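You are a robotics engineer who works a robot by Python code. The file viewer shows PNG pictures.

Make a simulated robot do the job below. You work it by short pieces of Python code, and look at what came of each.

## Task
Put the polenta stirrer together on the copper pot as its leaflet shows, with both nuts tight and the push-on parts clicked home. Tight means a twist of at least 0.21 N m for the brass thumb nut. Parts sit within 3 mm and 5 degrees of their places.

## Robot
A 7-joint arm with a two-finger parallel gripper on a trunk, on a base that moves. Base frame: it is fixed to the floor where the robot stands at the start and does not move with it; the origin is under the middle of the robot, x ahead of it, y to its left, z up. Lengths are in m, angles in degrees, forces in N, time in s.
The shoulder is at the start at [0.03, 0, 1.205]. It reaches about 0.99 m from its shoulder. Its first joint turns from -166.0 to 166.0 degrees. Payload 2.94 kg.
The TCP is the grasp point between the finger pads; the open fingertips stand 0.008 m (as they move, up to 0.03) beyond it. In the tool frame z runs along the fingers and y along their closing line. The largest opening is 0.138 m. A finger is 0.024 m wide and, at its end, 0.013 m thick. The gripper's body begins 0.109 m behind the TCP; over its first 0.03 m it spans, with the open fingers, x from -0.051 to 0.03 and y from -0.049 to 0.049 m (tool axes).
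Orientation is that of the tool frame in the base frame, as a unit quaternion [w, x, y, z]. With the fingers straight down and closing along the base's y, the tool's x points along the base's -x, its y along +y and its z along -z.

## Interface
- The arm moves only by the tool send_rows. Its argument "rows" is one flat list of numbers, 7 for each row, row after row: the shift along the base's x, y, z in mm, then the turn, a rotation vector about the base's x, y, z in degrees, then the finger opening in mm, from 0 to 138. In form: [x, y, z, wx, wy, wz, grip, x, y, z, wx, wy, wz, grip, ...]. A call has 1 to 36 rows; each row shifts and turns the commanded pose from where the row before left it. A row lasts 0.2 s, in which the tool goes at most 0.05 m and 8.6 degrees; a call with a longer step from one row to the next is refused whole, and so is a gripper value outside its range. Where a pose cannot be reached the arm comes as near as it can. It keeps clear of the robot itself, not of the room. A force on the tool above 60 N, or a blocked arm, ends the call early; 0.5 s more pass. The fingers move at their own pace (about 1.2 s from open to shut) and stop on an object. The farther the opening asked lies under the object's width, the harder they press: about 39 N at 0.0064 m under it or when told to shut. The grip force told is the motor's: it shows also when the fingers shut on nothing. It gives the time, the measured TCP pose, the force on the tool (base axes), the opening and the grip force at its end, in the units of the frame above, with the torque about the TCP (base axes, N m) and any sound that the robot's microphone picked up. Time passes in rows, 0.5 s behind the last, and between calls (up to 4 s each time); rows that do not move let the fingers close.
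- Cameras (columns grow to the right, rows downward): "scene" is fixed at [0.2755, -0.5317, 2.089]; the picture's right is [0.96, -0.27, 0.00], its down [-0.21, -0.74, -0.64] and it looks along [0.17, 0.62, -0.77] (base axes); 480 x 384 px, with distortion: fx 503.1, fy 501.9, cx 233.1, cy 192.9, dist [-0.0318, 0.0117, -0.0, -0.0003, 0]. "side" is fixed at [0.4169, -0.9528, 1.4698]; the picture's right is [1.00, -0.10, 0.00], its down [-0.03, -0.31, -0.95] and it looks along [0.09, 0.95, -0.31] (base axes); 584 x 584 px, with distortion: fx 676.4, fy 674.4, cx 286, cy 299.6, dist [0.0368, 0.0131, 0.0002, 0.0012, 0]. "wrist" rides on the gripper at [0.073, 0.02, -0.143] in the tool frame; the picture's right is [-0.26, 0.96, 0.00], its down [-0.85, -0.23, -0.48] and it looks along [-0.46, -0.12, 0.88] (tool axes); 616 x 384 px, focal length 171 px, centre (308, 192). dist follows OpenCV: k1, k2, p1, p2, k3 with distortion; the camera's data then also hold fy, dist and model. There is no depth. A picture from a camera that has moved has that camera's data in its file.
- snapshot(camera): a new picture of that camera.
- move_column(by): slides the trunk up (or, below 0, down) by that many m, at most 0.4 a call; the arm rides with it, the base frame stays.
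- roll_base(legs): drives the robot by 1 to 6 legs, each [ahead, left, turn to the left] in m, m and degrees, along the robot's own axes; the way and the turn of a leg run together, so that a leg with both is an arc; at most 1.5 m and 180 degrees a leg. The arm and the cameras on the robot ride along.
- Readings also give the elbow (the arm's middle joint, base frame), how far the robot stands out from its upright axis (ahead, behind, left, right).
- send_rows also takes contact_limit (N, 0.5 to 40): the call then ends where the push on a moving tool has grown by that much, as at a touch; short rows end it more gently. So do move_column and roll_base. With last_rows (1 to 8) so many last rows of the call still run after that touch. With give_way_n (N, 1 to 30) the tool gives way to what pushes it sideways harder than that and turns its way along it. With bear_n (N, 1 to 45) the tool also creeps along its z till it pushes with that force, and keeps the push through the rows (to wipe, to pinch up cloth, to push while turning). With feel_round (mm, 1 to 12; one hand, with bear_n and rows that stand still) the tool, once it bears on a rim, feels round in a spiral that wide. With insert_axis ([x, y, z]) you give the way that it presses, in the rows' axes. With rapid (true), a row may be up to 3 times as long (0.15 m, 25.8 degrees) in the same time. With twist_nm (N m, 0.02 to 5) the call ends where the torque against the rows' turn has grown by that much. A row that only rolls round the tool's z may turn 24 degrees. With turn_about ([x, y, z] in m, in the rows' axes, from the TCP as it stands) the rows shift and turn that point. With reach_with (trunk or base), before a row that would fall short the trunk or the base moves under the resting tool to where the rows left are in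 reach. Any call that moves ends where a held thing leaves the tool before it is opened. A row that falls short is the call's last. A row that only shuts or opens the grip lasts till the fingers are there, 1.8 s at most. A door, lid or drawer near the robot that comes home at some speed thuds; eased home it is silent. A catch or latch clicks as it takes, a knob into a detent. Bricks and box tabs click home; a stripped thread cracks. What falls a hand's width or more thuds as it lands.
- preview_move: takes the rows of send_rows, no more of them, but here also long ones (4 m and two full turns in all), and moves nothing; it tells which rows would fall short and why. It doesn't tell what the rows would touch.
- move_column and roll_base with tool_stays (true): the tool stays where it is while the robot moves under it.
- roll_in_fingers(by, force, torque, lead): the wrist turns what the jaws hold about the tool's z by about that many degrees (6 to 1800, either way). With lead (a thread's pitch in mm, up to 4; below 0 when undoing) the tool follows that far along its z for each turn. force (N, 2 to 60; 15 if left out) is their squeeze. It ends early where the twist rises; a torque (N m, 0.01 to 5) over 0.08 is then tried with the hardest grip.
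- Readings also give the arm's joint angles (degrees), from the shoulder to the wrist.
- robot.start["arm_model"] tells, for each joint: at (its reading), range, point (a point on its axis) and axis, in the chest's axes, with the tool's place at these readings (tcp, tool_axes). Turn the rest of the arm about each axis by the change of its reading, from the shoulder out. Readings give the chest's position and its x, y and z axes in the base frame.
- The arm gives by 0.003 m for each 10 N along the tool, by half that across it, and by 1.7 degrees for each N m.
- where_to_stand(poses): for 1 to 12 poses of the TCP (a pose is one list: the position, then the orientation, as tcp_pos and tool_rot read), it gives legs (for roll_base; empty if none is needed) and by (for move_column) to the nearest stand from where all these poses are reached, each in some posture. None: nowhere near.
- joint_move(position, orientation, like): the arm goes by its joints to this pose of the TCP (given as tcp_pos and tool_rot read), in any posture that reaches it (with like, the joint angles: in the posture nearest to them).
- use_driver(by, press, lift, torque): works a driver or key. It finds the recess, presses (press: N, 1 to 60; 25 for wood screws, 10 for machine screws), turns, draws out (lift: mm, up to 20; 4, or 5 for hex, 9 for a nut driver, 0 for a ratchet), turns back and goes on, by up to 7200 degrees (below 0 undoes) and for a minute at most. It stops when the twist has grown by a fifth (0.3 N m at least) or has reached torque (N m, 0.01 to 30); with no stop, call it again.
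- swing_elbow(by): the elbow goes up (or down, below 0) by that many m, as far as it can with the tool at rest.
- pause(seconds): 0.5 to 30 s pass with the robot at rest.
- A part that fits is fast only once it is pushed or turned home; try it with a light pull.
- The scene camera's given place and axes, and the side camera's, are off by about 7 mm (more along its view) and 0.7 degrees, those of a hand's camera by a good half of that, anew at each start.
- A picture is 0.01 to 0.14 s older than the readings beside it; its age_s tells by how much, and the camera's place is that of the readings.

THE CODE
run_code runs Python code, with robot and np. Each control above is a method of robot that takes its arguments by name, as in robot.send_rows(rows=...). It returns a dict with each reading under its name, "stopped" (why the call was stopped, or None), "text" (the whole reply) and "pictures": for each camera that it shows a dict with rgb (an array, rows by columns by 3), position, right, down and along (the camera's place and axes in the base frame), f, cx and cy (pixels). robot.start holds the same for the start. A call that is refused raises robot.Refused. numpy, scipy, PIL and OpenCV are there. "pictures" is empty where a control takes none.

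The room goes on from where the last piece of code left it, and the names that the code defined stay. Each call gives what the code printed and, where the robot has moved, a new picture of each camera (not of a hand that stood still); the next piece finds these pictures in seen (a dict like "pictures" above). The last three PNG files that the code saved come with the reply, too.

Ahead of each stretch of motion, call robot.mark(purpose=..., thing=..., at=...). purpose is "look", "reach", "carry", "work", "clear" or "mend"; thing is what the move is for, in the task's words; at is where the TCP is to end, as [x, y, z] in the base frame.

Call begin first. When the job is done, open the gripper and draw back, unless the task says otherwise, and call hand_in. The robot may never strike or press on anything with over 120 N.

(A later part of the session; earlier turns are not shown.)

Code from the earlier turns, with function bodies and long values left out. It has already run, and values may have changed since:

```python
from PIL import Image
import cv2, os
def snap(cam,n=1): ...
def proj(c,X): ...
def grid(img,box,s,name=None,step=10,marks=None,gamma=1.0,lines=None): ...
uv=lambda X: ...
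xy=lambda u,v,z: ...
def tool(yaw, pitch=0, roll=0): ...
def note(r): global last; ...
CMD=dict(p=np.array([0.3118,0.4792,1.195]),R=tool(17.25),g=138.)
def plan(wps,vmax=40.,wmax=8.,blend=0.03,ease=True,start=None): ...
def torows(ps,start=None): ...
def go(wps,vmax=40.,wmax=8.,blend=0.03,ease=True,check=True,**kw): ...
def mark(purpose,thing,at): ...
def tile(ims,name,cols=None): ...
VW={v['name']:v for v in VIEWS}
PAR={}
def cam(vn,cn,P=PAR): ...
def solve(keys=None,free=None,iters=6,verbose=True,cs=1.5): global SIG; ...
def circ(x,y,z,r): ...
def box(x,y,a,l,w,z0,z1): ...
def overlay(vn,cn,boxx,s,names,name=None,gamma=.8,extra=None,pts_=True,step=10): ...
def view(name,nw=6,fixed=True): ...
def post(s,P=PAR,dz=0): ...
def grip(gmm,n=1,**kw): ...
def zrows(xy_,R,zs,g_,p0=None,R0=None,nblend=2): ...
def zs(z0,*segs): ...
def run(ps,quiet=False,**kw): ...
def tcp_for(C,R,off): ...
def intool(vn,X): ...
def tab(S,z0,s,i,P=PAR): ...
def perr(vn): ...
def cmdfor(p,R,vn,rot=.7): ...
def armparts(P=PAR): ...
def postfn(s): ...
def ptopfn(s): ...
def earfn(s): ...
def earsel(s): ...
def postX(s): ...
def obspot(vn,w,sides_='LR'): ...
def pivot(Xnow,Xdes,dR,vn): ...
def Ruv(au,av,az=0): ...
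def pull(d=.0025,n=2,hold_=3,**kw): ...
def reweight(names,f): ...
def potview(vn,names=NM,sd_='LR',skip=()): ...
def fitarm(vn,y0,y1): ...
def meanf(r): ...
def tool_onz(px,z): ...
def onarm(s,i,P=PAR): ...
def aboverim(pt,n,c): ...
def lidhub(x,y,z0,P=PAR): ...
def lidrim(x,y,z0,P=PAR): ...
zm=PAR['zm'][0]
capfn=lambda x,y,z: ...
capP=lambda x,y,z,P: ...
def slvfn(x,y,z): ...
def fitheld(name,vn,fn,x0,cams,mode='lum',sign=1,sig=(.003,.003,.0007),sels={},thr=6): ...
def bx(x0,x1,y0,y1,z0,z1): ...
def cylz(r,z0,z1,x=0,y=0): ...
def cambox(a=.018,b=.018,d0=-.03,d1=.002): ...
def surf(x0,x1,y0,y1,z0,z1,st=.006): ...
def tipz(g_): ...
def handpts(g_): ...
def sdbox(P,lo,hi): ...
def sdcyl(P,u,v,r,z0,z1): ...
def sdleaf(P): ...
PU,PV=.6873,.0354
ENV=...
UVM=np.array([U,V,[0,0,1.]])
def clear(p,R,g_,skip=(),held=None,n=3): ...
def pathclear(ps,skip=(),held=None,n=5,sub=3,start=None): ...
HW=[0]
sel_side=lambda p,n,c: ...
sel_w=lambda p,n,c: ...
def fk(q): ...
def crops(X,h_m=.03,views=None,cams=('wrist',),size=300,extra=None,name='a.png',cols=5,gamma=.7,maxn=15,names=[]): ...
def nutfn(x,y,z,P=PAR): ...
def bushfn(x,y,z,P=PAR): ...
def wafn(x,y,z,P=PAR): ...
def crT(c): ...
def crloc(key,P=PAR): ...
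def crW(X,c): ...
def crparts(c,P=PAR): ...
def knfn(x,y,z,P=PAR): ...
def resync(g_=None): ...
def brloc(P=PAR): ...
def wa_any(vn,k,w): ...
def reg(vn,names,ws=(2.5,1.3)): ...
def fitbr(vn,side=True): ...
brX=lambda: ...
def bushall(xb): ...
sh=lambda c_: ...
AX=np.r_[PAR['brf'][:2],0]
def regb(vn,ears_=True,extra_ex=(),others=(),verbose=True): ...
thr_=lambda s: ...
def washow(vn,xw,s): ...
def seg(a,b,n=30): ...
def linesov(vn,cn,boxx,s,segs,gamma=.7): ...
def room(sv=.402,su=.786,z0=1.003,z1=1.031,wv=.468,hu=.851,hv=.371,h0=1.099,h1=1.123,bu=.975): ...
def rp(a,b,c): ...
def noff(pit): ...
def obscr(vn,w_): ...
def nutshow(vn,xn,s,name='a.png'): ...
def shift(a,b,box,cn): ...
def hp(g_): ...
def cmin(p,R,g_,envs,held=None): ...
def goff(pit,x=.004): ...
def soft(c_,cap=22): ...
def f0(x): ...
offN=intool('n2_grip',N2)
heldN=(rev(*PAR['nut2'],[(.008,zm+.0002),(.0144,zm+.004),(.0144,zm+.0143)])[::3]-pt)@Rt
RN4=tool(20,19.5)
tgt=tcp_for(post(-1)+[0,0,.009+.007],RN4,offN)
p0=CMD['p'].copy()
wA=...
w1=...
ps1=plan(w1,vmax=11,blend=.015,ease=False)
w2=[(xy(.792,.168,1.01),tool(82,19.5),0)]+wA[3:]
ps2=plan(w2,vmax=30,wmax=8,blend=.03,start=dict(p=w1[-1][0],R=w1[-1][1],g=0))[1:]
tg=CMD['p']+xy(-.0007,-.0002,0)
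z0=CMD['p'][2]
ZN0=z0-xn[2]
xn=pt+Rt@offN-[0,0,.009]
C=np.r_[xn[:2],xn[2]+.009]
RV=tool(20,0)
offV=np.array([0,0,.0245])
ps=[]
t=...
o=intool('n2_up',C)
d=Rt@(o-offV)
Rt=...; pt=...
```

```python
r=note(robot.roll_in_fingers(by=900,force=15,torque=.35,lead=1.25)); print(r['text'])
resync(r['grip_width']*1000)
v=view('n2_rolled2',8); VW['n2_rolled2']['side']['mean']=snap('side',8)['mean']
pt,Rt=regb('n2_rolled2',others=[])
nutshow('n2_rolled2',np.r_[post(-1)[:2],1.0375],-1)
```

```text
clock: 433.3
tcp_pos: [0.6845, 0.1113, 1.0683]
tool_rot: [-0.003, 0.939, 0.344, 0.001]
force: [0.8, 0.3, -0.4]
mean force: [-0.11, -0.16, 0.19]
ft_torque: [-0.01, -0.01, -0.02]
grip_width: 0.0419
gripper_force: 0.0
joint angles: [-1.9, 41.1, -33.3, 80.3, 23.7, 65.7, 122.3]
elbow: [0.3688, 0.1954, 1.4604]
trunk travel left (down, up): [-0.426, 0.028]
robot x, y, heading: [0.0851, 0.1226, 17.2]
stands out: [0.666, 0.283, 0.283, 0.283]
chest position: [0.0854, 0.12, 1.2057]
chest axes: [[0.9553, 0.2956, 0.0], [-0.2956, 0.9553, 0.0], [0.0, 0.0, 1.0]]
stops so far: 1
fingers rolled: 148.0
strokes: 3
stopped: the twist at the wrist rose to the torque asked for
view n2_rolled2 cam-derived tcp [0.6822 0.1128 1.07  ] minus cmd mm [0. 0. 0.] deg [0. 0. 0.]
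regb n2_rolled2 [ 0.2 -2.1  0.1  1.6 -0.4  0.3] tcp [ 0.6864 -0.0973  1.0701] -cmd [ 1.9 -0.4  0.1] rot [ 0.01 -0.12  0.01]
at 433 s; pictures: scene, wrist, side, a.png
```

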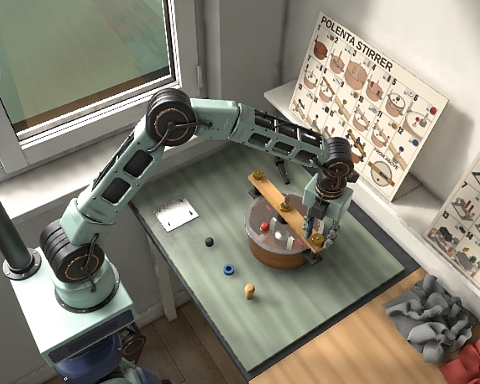

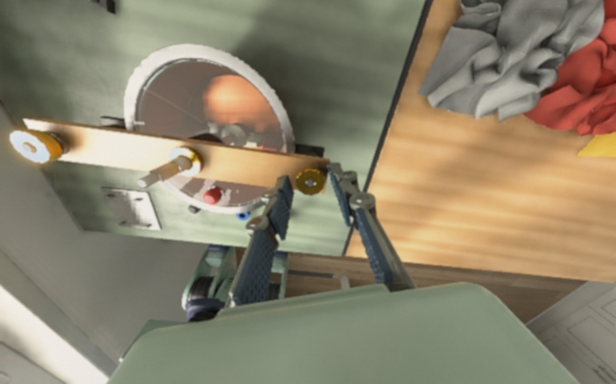

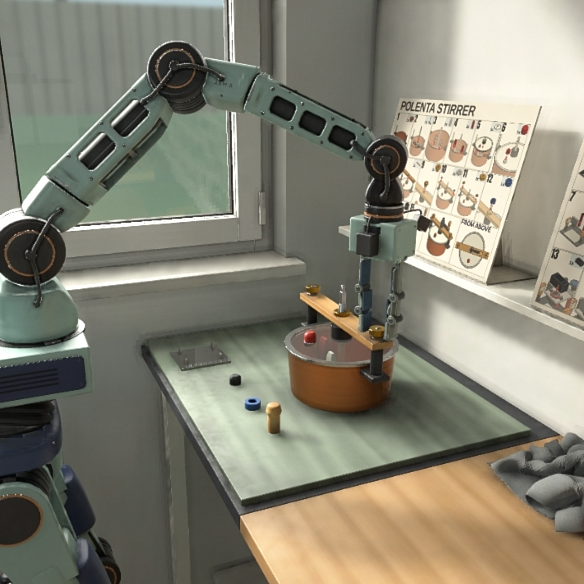

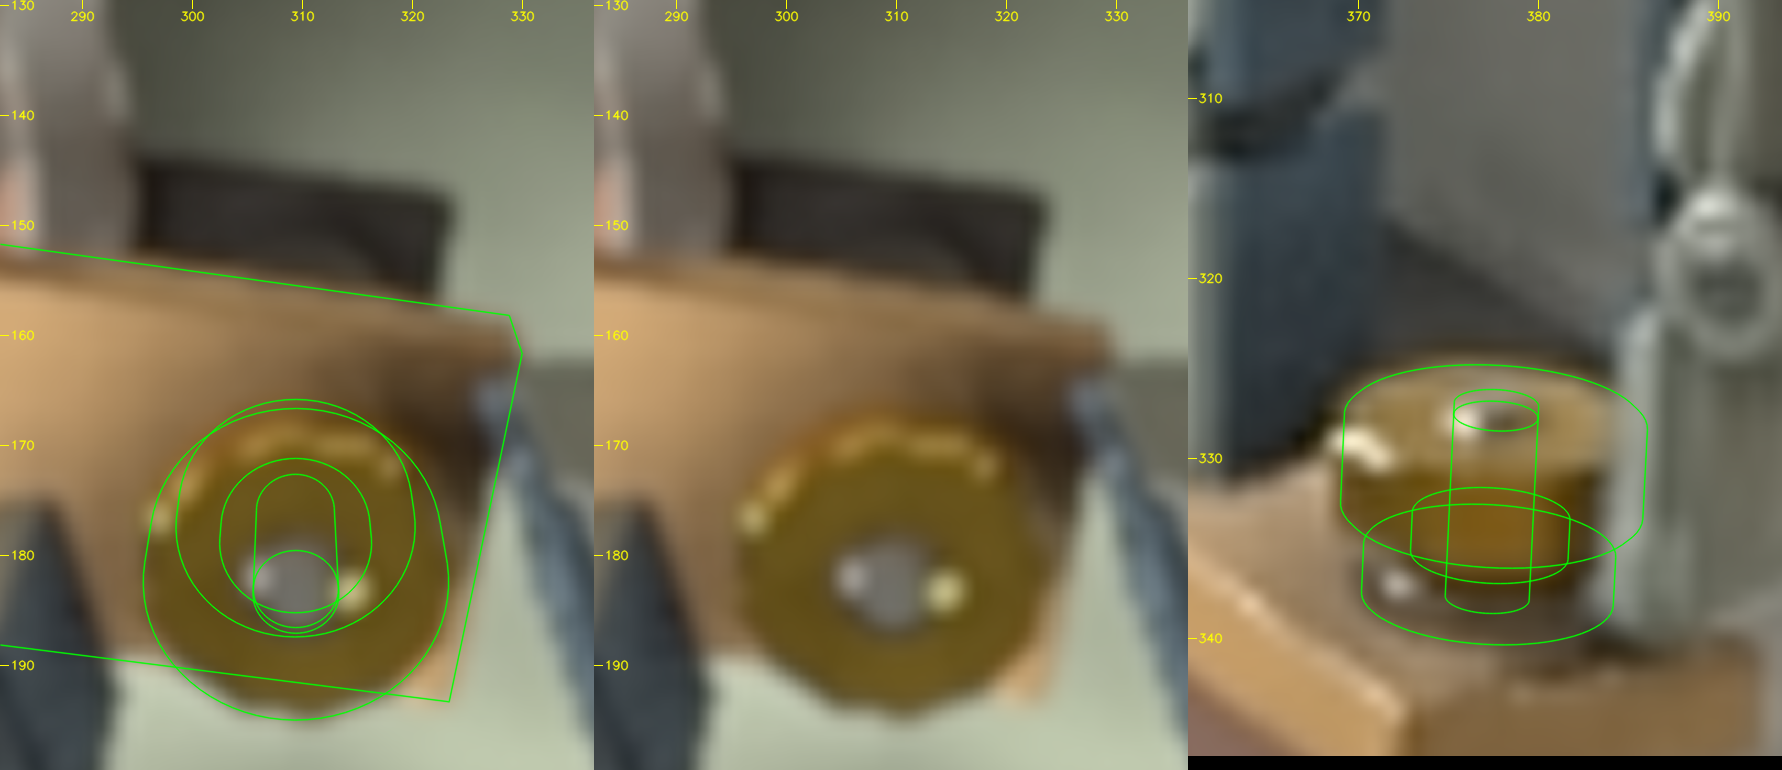

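```python
LF=[PAR[k] for k in('p_leafTL','p_leafTR','p_leafBR','p_leafBL')]
def leafrect(vn,cn,a0,a1,b0,b1,W=900):
    H=int(W*(b1-b0)*.301/((a1-a0)*.42)); A,B=np.meshgrid(np.linspace(a0,a1,W),np.linspace(b0,b1,H))
    X=(LF[0]*((1-A)*(1-B))[...,None]+LF[1]*(A*(1-B))[...,None]+LF[2]*(A*B)[...,None]+LF[3]*((1-A)*B)[...,None]).reshape(-1,3)
    q=proj(cam(vn,cn),X).reshape(H,W,2).astype(np.float32)
    return np.clip(cv2.remap(VW[vn][cn]['mean'].astype(np.float32),q[...,0],q[...,1],cv2.INTER_CUBIC),0,255).astype(np.uint8)
tile([leafrect(vn,'wrist',-.02,1.02,.35,1.02,900) for vn in('br_over','wa2_over','rolled','bu_over')],'a.png',2)
Image.fromarray(leafrect('br_pre','scene',-.02,1.02,0,1.02,1400)).save('b.png')
crops(np.r_[PAR['blue'],.88],h_m=.028,name='c.png',maxn=10)
```

```text
at 433 s; pictures: a.png, b.png, c.png
```

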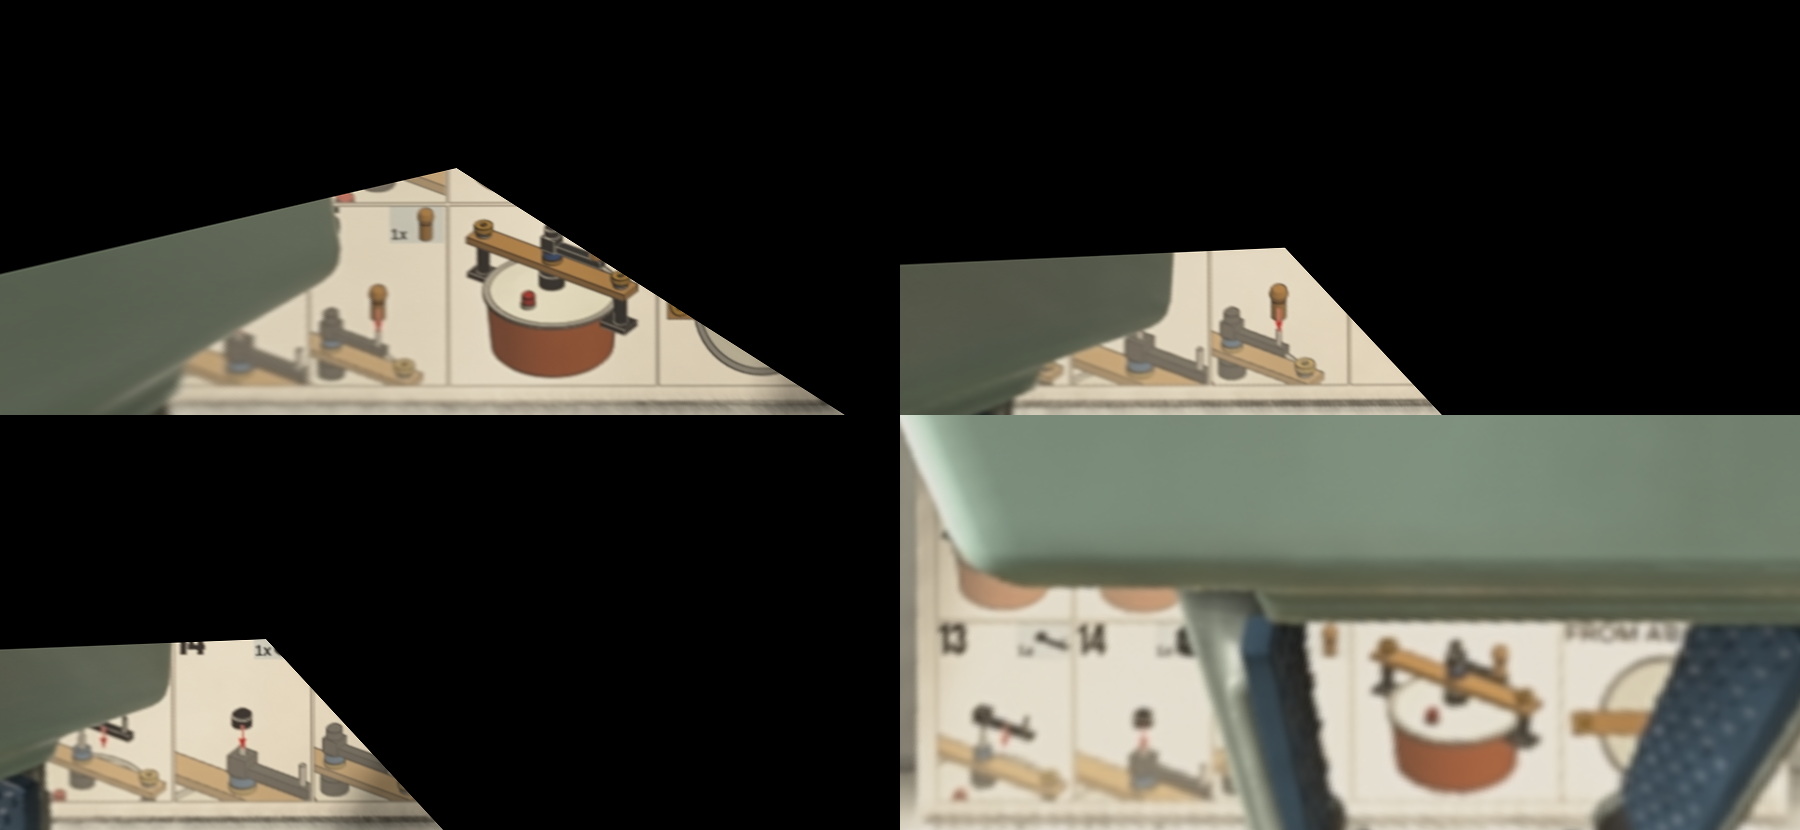

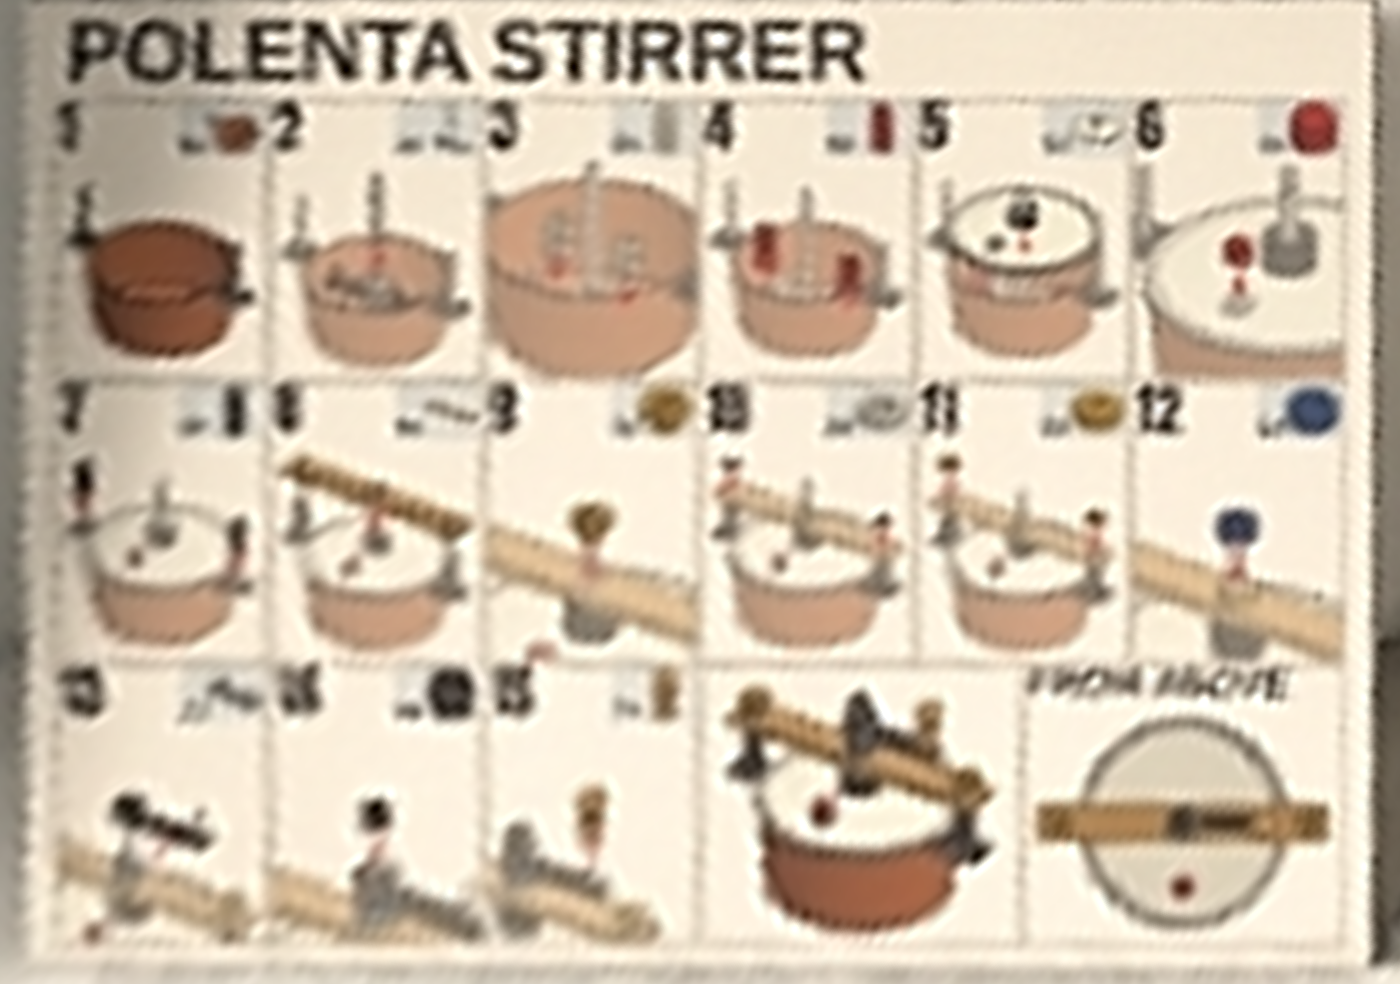

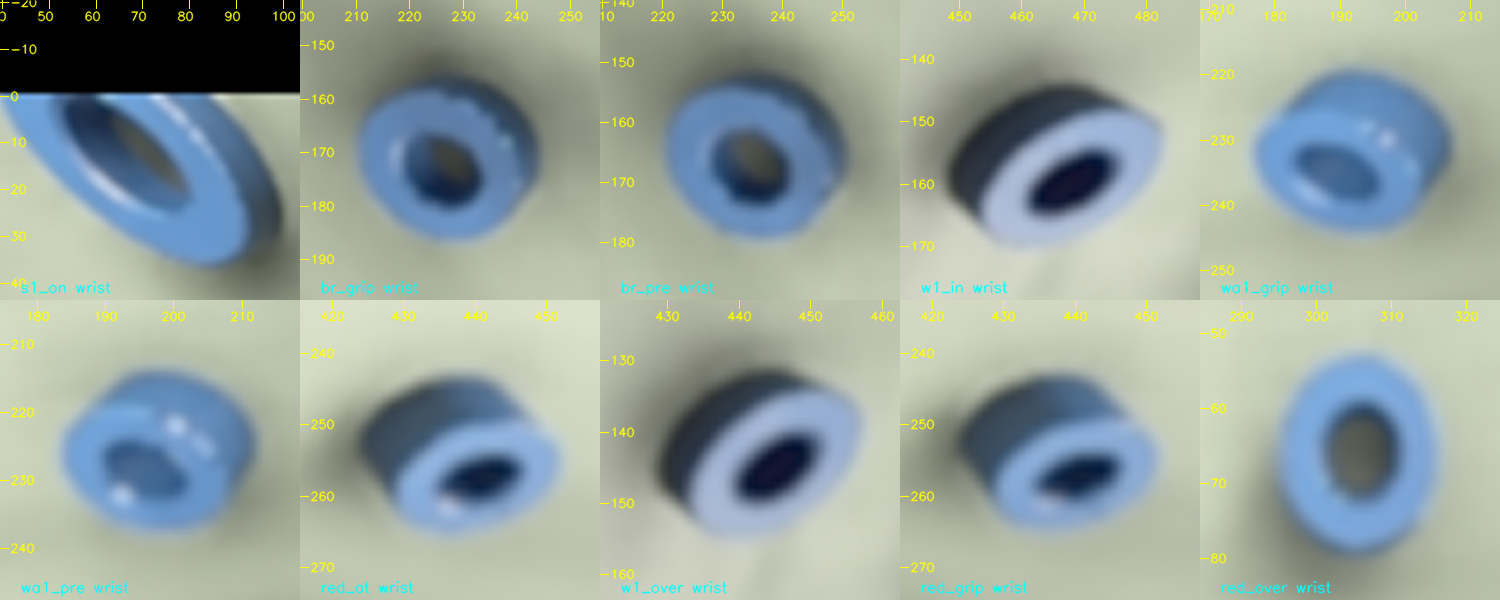

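```python
ENV['nutR']=lambda P:sdcyl(P,.6868,-.0967,.015,1.03,1.0535)
BLc=np.r_[PAR['blue'],zm]; RC=tool(-72.6); offC=np.array([0,0,.0317]); pg=tcp_for(BLc,RC,offC); p0=CMD['p'].copy()
y0=np.degrees(np.arctan2(-CMD['R'][1,0],-CMD['R'][0,0])); print(y0)
w=[(p0+[0,0,.032],tool(y0),42),(xy(.57,-.03,1.075),tool(-100),43),(pg+[0,0,.07],RC,43),(pg+[0,0,.018],RC,43)]
HW[0]=0; ps=plan(w,vmax=38,blend=.03); print(len(ps),pathclear(ps,n=7))
mark('clear','second brass thumb nut',w[0][0])
mark('reach','blue collar',pg)
r=go(w,vmax=38,blend=.03)
v=view('bl_pre',6)
pt,Rt=reg('bl_pre',['blue','blk'])
print(intool('bl_pre',BLc))
Image.fromarray(overlay('bl_pre','wrist',(160,0,460,260),4,['blue','blk'],step=50)).save('a.png')
```

```text
-139.80290304643881
13 [(4.7, 0, 'tips', 'nutR'), (7.6, 12, 'tips', 'blue'), (9.9, 0, 'tips', 'washR'), (10.1, 3, 'tips', 'postR'), (11.6, 0, 'tips', 'bridge'), (14.1, 0, 'knuck', 'nutR'), (14.5, 8, 'tips', 'pot')]
stopped: None | clock: 436.4 | force: [-0.2, -0.3, 0.1] | ft_torque: [-0.02, 0.01, -0.02] | grip_width: 0.0432 | gripper_force: 0.1 | joint angles: [-3.8, 29.4, -13.9, 129.9, 18.3, 22.5, 64.4]
   >> joints allow a turn about the tool's z of: [150.0, -310.0] / stops so far: 1
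   tcp [0.4712 0.185  0.9225] uvz [0.505  0.0356 0.9225] meas-cmd mm [ 1.5 -0.3  1. ] deg [ 0.16  0.04 -0.01]
view bl_pre cam-derived tcp [0.4712 0.185  0.9225] minus cmd mm [ 1.5 -0.3  1. ] deg [ 0.16  0.04 -0.01]
reg bl_pre [ 0.2 -0.4  0.9  0.5  0.  -1.1] tcp [0.5055 0.0355 0.9213] -cmd [ 2.1 -0.3 -0.2] yaw -72.56
[ 0.0007 -0.0019  0.0495]
at 436 s; pictures: scene, wrist, side, a.png
```

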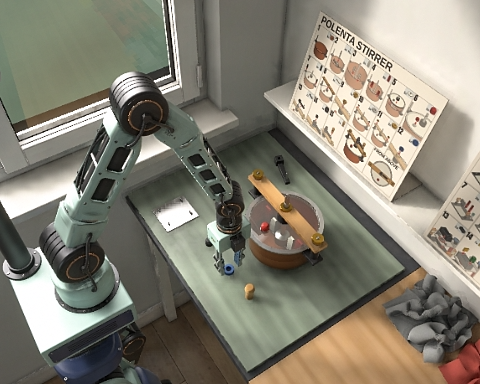

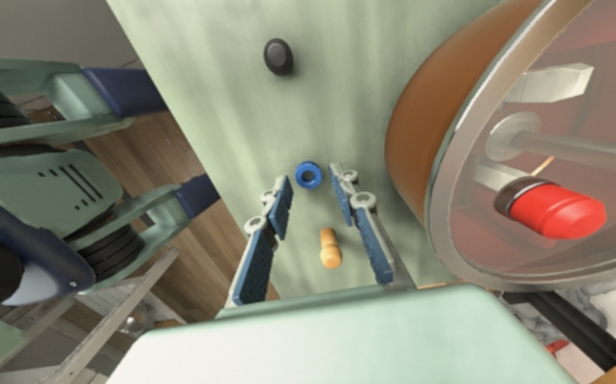

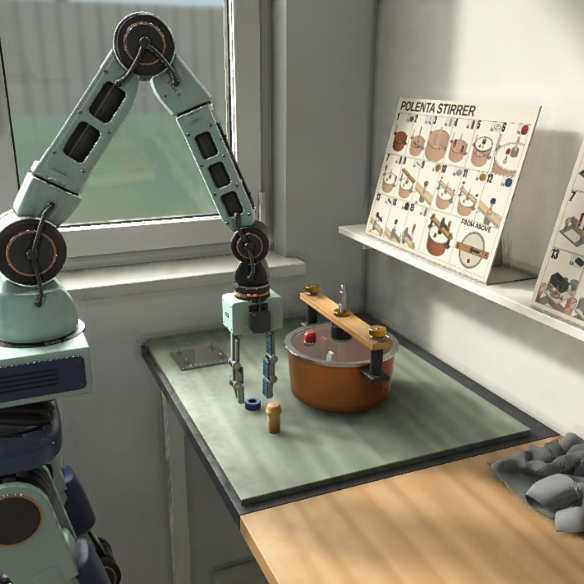

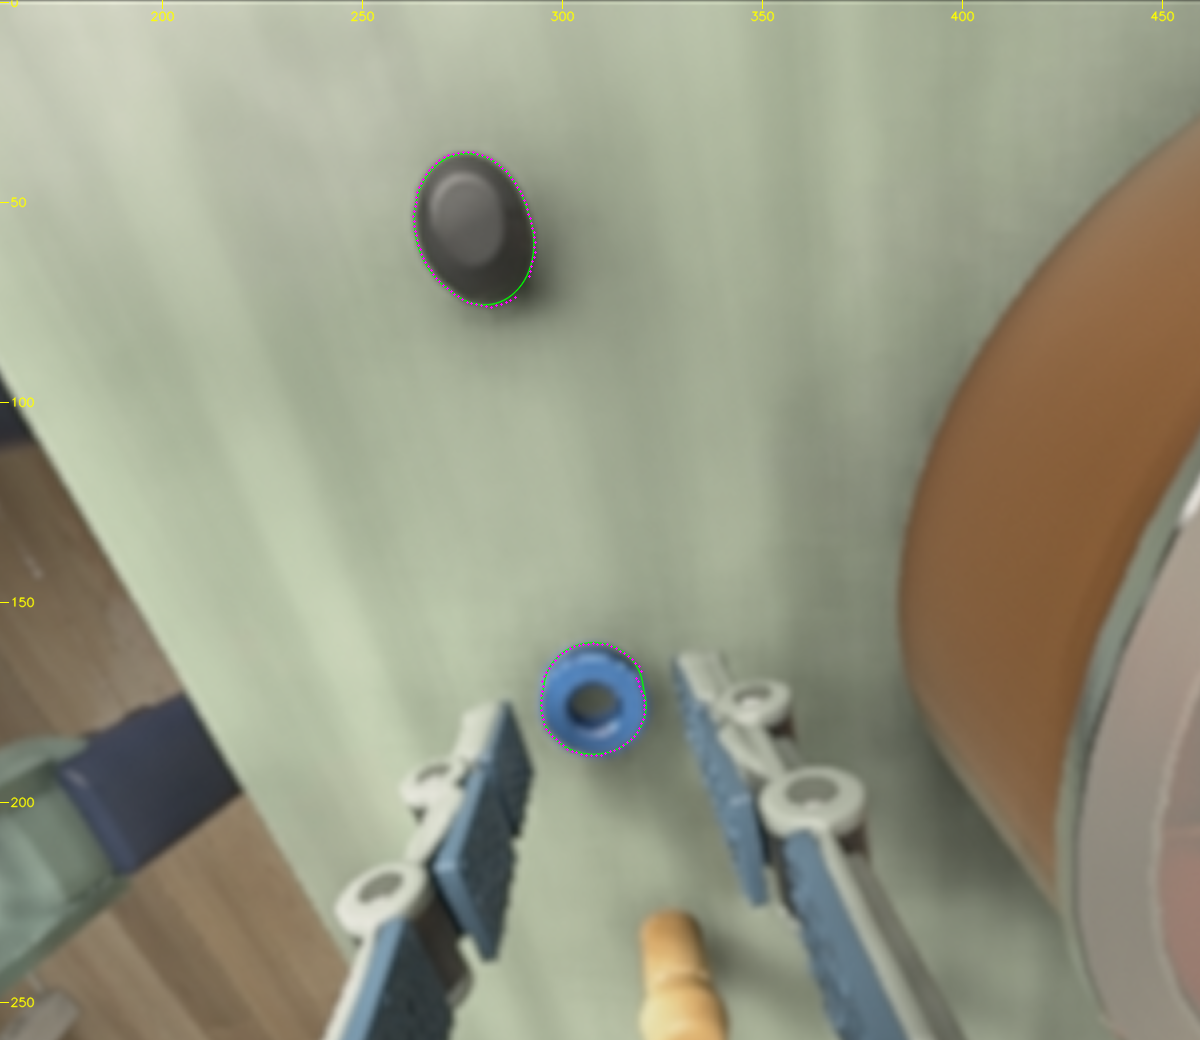

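```python
d=Rt@(intool('bl_pre',BLc)-offC)
r=go([(CMD['p']+d,RC,43)],vmax=9)
r=grip(0)
v=view('bl_grip',6,fixed=False); pt,Rt=reg('bl_grip',['blk']); offC=intool('bl_grip',BLc); print(offC); offC[1]=.0001
ENV.pop('blue')
heldC=cylz(.0148,offC[2]-.014,offC[2],offC[0],0)[::2]
RC2=tool(-20); tgt=tcp_for(np.r_[AX[:2],1.098],RC2,offC); p0=CMD['p'].copy()
w=[(p0+xy(0,0,.10),tool(-62),0),(xy(.62,.036,1.14),tool(-30),0),(tgt,RC2,0)]
HW[0]=29.5; ps=plan(w,vmax=38,blend=.045); print(len(ps),pathclear(ps,held=heldC,n=5,skip=[('held','mat'),('tips','mat')]))
if 0.027<r['grip_width']<.032:
    mark('carry','blue collar',tgt-[0,0,.057])
    r=go(w,vmax=38,blend=.045)
    v=view('bl_over',6); VW['bl_over']['side']['mean']=snap('side',6)['mean']
    pt,Rt=regb('bl_over',others=['blk'])
    xc=pt+Rt@offC; print(uv(xc),uv(AX))
    ex=[cylz(.0148,xc[2],xc[2]+.0135,*xc[:2]),circ(*xc[:2],xc[2]+.0135,.0073)]+sh(AX[:2])
    a=overlay('bl_over','wrist',(283,130,337,205),11,[],extra=ex,step=10,gamma=.8); a0=grid(VW['bl_over']['wrist']['mean'],(283,130,337,205),11,None,10,gamma=.8)
    b=overlay('bl_over','side',(322,260,362,322),14,[],extra=ex,step=10,gamma=.7); tile([a,a0,b],'a.png')
```

```text
stopped: None | clock: 437.6 | force: [0.1, 0.2, 0.3] | ft_torque: [0.02, -0.01, 0.01] | grip_width: 0.0432 | gripper_force: 0.0 | joint angles: [-2.3, 31.8, -12.1, 130.1, 19.7, 19.7, 63.2]
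   >> joints allow a turn about the tool's z of: [150.0, -320.0] / stops so far: 1
   tcp [0.4689 0.1849 0.9039] uvz [0.5027 0.0362 0.9039] meas-cmd mm [ 1.3 -0.6  0.2] deg [ 0.28  0.03 -0.13]
stopped: None | clock: 438.3 | force: [-0.2, -0.1, 0.8] | ft_torque: [-0.01, -0.01, -0.05] | grip_width: 0.0295 | gripper_force: 39.0 | joint angles: [-2.3, 31.8, -12.1, 130.1, 19.7, 19.7, 63.2]
   >> mean force: [0.11, 0.52, 0.22] / joints allow a turn about the tool's z of: [150.0, -320.0] / stops so far: 1
   tcp [0.4688 0.1848 0.9041] uvz [0.5027 0.0361 0.9041] meas-cmd mm [ 1.2 -0.7  0.4] deg [ 0.29  0.01 -0.13]
view bl_grip cam-derived tcp [0.4688 0.1848 0.9041] minus cmd mm [ 1.2 -0.7  0.4] deg [ 0.29  0.01 -0.13]
reg bl_grip [ 0.1 -0.3 -0.1  0.4  0.1 -0.3] tcp [0.5031 0.0361 0.9038] -cmd [ 1.7 -0.6  0. ] yaw -72.73
[0.0001 0.0005 0.0319]
11 [(8.0, 10, 'held', 'shaft'), (10.3, 10, 'tips', 'shaft'), (28.9, 0, 'knuck', 'mat'), (29.3, 3, 'knuck', 'pot'), (30.1, 4, 'tips', 'pot')]
stopped: None | clock: 440.9 | force: [-0.2, -0.8, 0.5] | ft_torque: [0.01, 0.0, 0.03] | grip_width: 0.0295 | gripper_force: 38.6 | joint angles: [-1.7, 29.9, -10.4, 82.6, 5.4, 68.0, 28.0]
   >> joints allow a turn about the tool's z of: [180.0, -240.0] / stops so far: 1
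   tcp [0.6467 0.2397 1.1308] uvz [0.6888 0.0353 1.1308] meas-cmd mm [1.5 0.2 0.9] deg [-0.14 -0.09 -0.21]
view bl_over cam-derived tcp [0.6467 0.2397 1.1308] minus cmd mm [1.5 0.2 0.9] deg [-0.14 -0.09 -0.21]
regb bl_over [ 0.4 -0.5  1.7  0.9  0.2  0.3] tcp [0.6899 0.0354 1.1312] -cmd [2.5 0.6 1.2] rot [-0.12 -0.12 -0.12]
[0.6899 0.0354 1.0992] [0.6873 0.0357 0.    ]
at 441 s; pictures: scene, wrist, side, a.png
```

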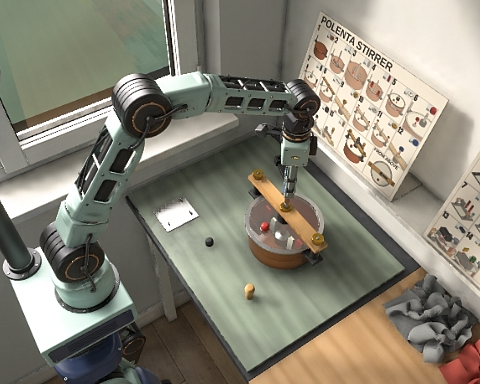

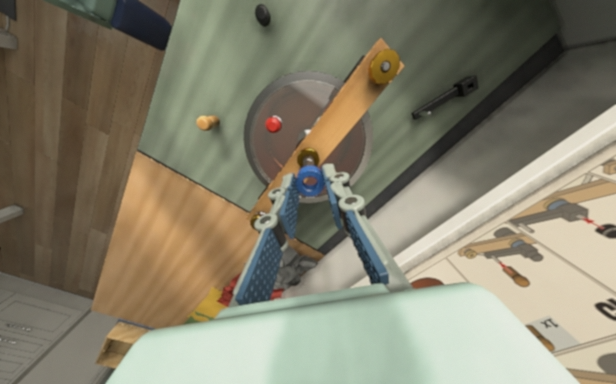

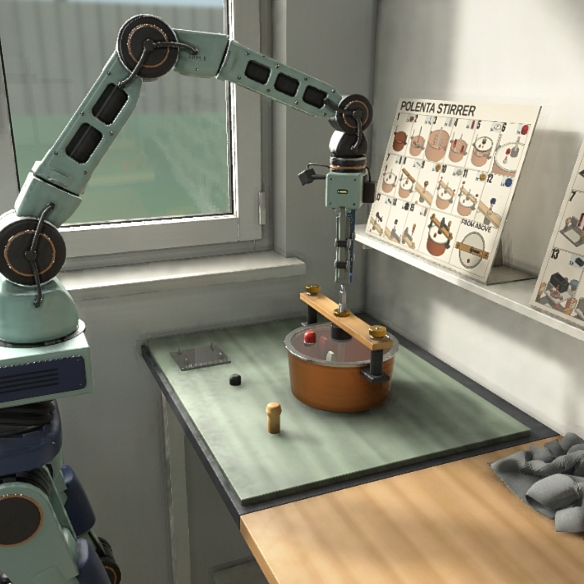

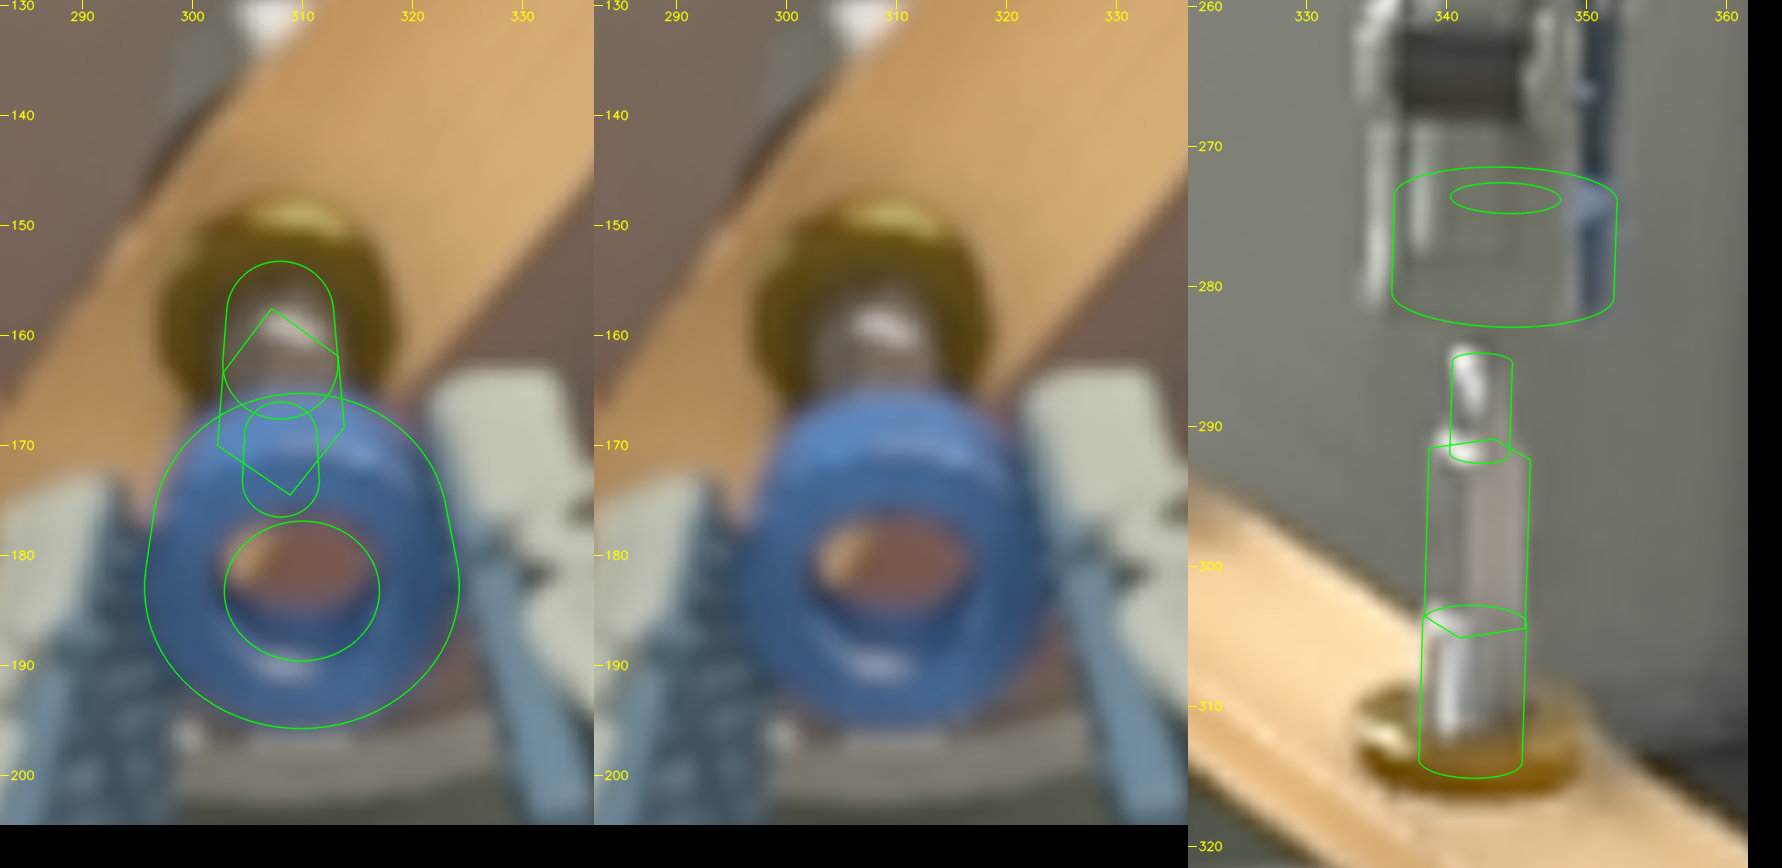

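```python
tg=CMD['p']+(AX-xc)*[1,1,0]; z0=CMD['p'][2]
r=run(zrows(tg,RC2,zs(z0,(z0-.016,.004)),0),contact_limit=5)
v=view('bl_pin',4,fixed=False); pt,Rt=regb('bl_pin',others=['blk']); xc=pt+Rt@offC; e=(AX-xc)*[1,1,0]; print('foot',uv(xc),'err',np.round(e*1e3,1))
if not r['stopped'] and np.linalg.norm(e)<.003:
    z0=CMD['p'][2]; ZC0=z0-xc[2]; zend=ZC0+1.0405
    r=run(zrows(CMD['p']+e,RC2,zs(z0,(z0-.008,.002),(zend+.006,.004),(zend-.0025,.0017)),0),contact_limit=7); print('foot cmd',CMD['p'][2]-ZC0)
    v=view('bl_on',6); VW['bl_on']['side']['mean']=snap('side',6)['mean']; pt,Rt=regb('bl_on',others=['blk']); xc=pt+Rt@offC; print(uv(xc))
    ex=[cylz(.0148,xc[2],xc[2]+.0135,*xc[:2]),circ(*xc[:2],xc[2]+.0135,.0073),bushfn(*AX[:2],1.0329-.0118)]
    a=overlay('bl_on','wrist',(283,150,337,215),11,[],extra=ex,step=10,gamma=.8); a0=grid(VW['bl_on']['wrist']['mean'],(283,150,337,215),11,None,10,gamma=.8)
    b=overlay('bl_on','side',(322,275,362,325),14,[],extra=ex,step=10,gamma=.7); tile([a,a0,b],'a.png')
```

```text
stopped: None | clock: 442.2 | force: [0.4, -0.3, 0.0] | ft_torque: [-0.02, -0.02, -0.04] | grip_width: 0.0295 | gripper_force: 38.7 | joint angles: [-1.7, 30.3, -10.3, 84.7, 5.5, 65.4, 27.9]
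   >> joints allow a turn about the tool's z of: [180.0, -240.0] / stops so far: 1
   tcp [0.6443 0.2387 1.1148] uvz [0.6862 0.0351 1.1148] meas-cmd mm [ 1.7 -0.1  0.9] deg [-0.12 -0.08 -0.28]
view bl_pin cam-derived tcp [0.6443 0.2387 1.1148] minus cmd mm [ 1.7 -0.1  0.9] deg [-0.12 -0.08 -0.28]
regb bl_pin [ 0.7 -0.7  1.1  0.8  0.5 -0. ] tcp [0.6873 0.0355 1.1148] -cmd [2.6 0.5 0.8] rot [-0.08 -0.12 -0.22]
foot [0.6873 0.0356 1.0828] err [-0.1  0.1 -0. ]
stopped: None | clock: 445.8 | force: [0.0, 0.0, 4.5] | ft_torque: [0.01, 0.11, 0.0] | grip_width: 0.0295 | gripper_force: 39.0 | joint angles: [-1.5, 32.8, -10.0, 88.1, 6.1, 59.5, 27.4]
   >> joints allow a turn about the tool's z of: [180.0, -240.0] / stops so far: 1
   tcp [0.6444 0.2375 1.0724] uvz [0.686  0.034  1.0724] meas-cmd mm [ 1.8 -1.4  3.3] deg [-0.11 -0.17 -0.32]
foot cmd 1.038
view bl_on cam-derived tcp [0.6444 0.2375 1.0724] minus cmd mm [ 1.8 -1.4  3.3] deg [-0.11 -0.17 -0.32]
regb bl_on [ 0.8 -0.3 -0.   0.1  0.6 -0.3] tcp [0.6863 0.0347 1.0721] -cmd [ 1.9 -0.7  3. ] rot [-0.06 -0.19 -0.32]
[0.6864 0.0347 1.0401]
at 446 s; pictures: scene, wrist, side, a.png
```

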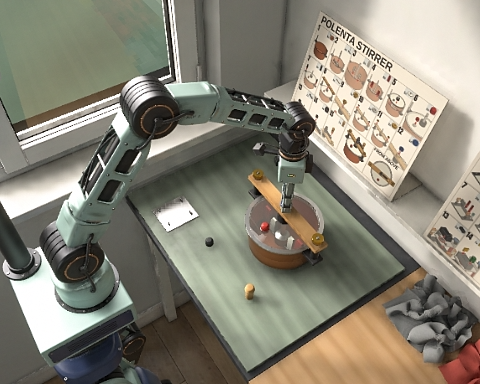

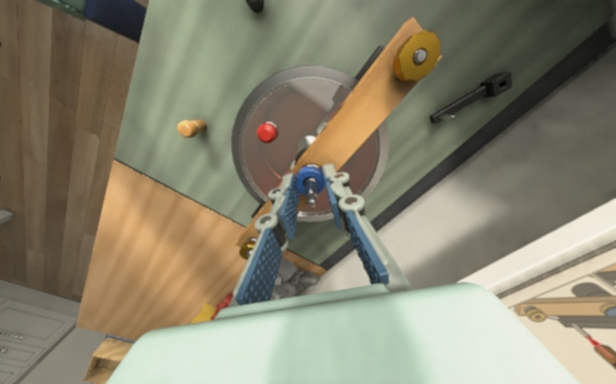

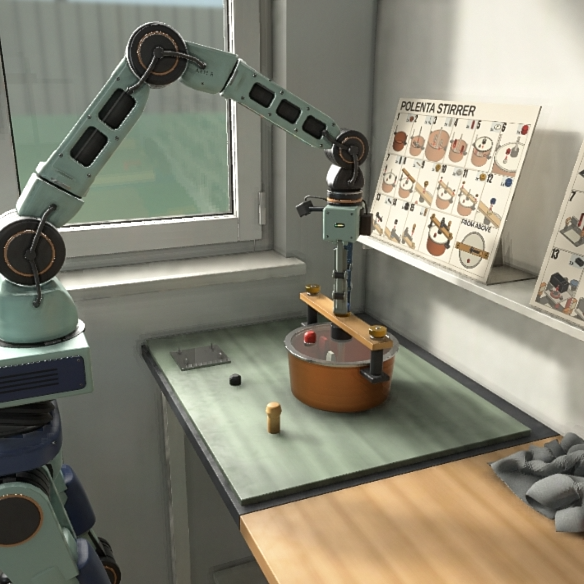

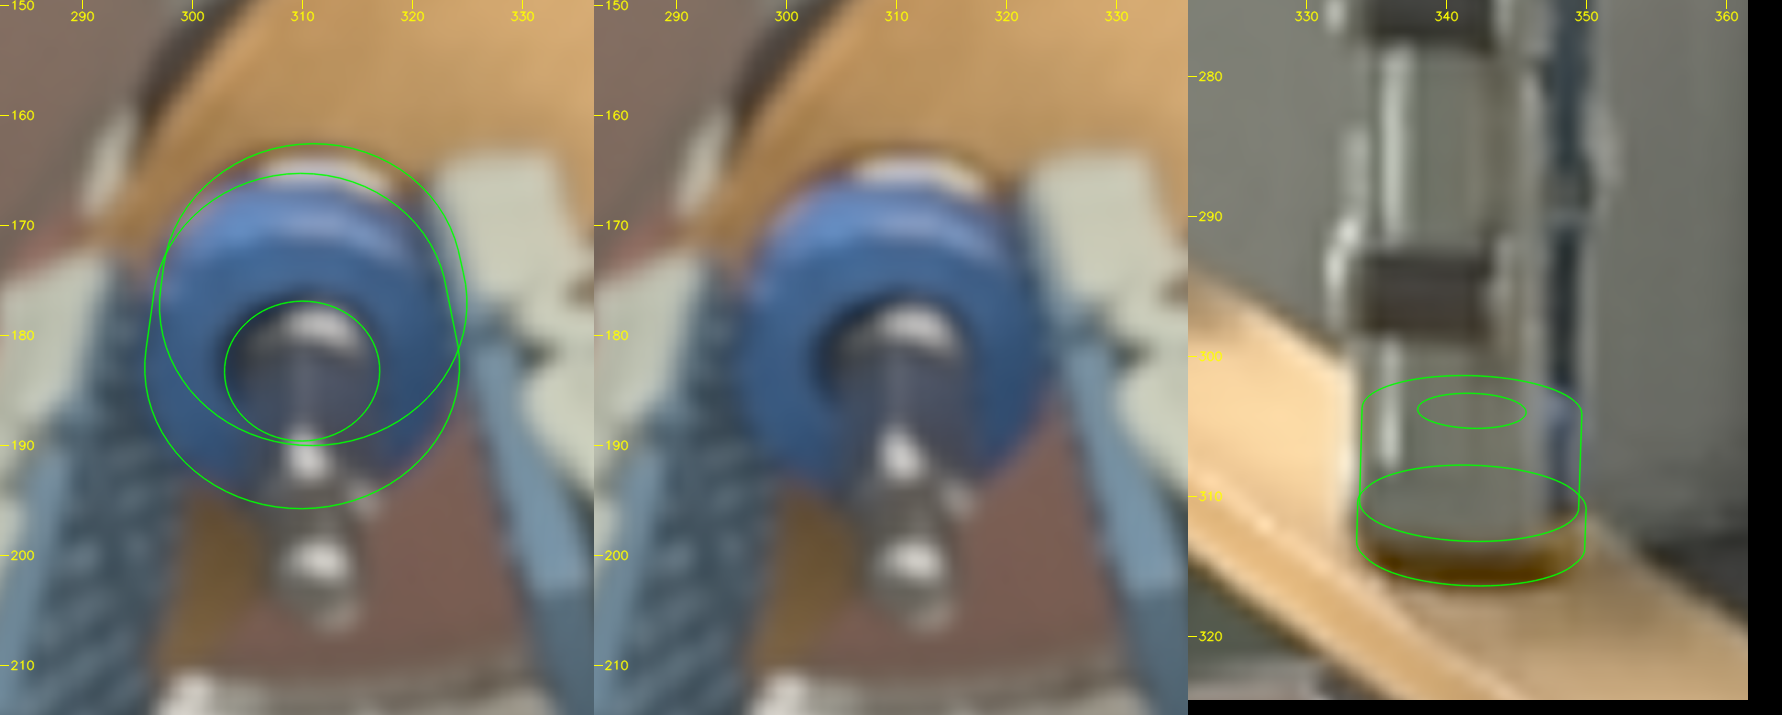

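```python
ENV['collar']=lambda P:sdcyl(P,PU,PV,.015,1.03,1.054)
# refine the crank with the newest views
for vn in('n1_pre','n1_grip','s1_pre','lid_at','bl_on','bl_over','n2_rolled2','n1_rolled'):
    for w_ in(1.5,): obscr(vn,w_)
solve(free=['cr','crd']); print(uv(PAR['cr'][:3]),np.degrees(PAR['cr'][3:]),PAR['crd'])
cr=PAR['cr'].copy(); ycr=np.degrees(cr[3])+90
ENV['crankhub']=lambda P:sdbox((P@UVM-cr[:3])@crT(cr)[0],[-.0125,-.0125,0],[.0125,.0125,.0235])
ENV['crank']=lambda P:np.minimum(sdbox((P@UVM-cr[:3])@crT(cr)[0],[0,-.0073,0],[.097,.0073,.0097]),sdbox((P@UVM-cr[:3])@crT(cr)[0],[.081,-.004,0],[.089,.004,.038]))
for pit in(20,22,24,26,28):
    R=tool(ycr,pit); ztc=cr[2]+.0097+.0015+.0073*np.tan(np.radians(pit)); p=tcp_for(np.r_[cr[:2],ztc],R,[0,0,.030])
    print(pit,round(ztc,4),clear(p,R,38,n=5),[clear(p-R[:,2]*b,R,38,n=1,skip=['crank','crankhub','mat'])[0] for b in(.03,.06,.1)])
# the square's orientation from the best views of the shaft
ims=[]
for vn,bx_ in(('wa2_on',(115,20,215,80)),('wa2_over',(150,20,250,80)),('n2_down',(400,125,500,185)),('wa1_on',(410,125,510,185))):
    ims.append(overlay(vn,'wrist',bx_,8,[],extra=[box(*AX[:2],np.radians(108.5),.01,.01,1.0769,1.077),box(*AX[:2],np.radians(108.5),.01,.01,1.053,1.0531)],step=10,gamma=.8))
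tile(ims,'a.png',2)
```

```text
solve: n 15 res 1256 mean cost 0.106 iters 6
[0.8694 0.2951 0.873 ] [-91.9454  -0.442   -0.0069] [ 0.0125  0.023   0.0968  0.0076 -0.      0.0093  0.0847  0.004   0.0376]
20 0.8868 [(1.4, 'tips', 'crank'), (6.3, 'tips', 'crankhub'), (10.8, 'knuck', 'crankhub'), (10.9, 'tips', 'mat'), (12.3, 'black', 'shelf')] [(0.9, 'black', 'shelf'), (0.9, 'black', 'shelf'), (16.9, 'body', 'shelf')]
22 0.8871 [(1.3, 'tips', 'crank'), (6.3, 'tips', 'crankhub'), (10.8, 'tips', 'mat'), (10.9, 'knuck', 'crankhub'), (19.2, 'black', 'shelf')] [(7.3, 'black', 'shelf'), (7.4, 'black', 'shelf'), (24.6, 'body', 'shelf')]
24 0.8874 [(1.2, 'tips', 'crank'), (6.3, 'tips', 'crankhub'), (10.7, 'tips', 'mat'), (10.9, 'knuck', 'crankhub'), (22.9, 'cam', 'sill')] [(14.2, 'black', 'shelf'), (14.1, 'black', 'shelf'), (31.6, 'black', 'shelf')]
26 0.8877 [(1.2, 'tips', 'crank'), (6.3, 'tips', 'crankhub'), (10.6, 'tips', 'mat'), (11.0, 'knuck', 'crankhub'), (21.4, 'cam', 'sill')] [(20.2, 'cam', 'sill'), (21.0, 'black', 'shelf'), (38.5, 'black', 'shelf')]
28 0.8881 [(1.1, 'tips', 'crank'), (6.3, 'tips', 'crankhub'), (10.6, 'tips', 'mat'), (11.0, 'knuck', 'crankhub'), (19.9, 'cam', 'sill')] [(16.1, 'cam', 'sill'), (26.7, 'cam', 'sill'), (38.8, 'knuck', 'sill')]
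at 446 s; pictures: a.png
```

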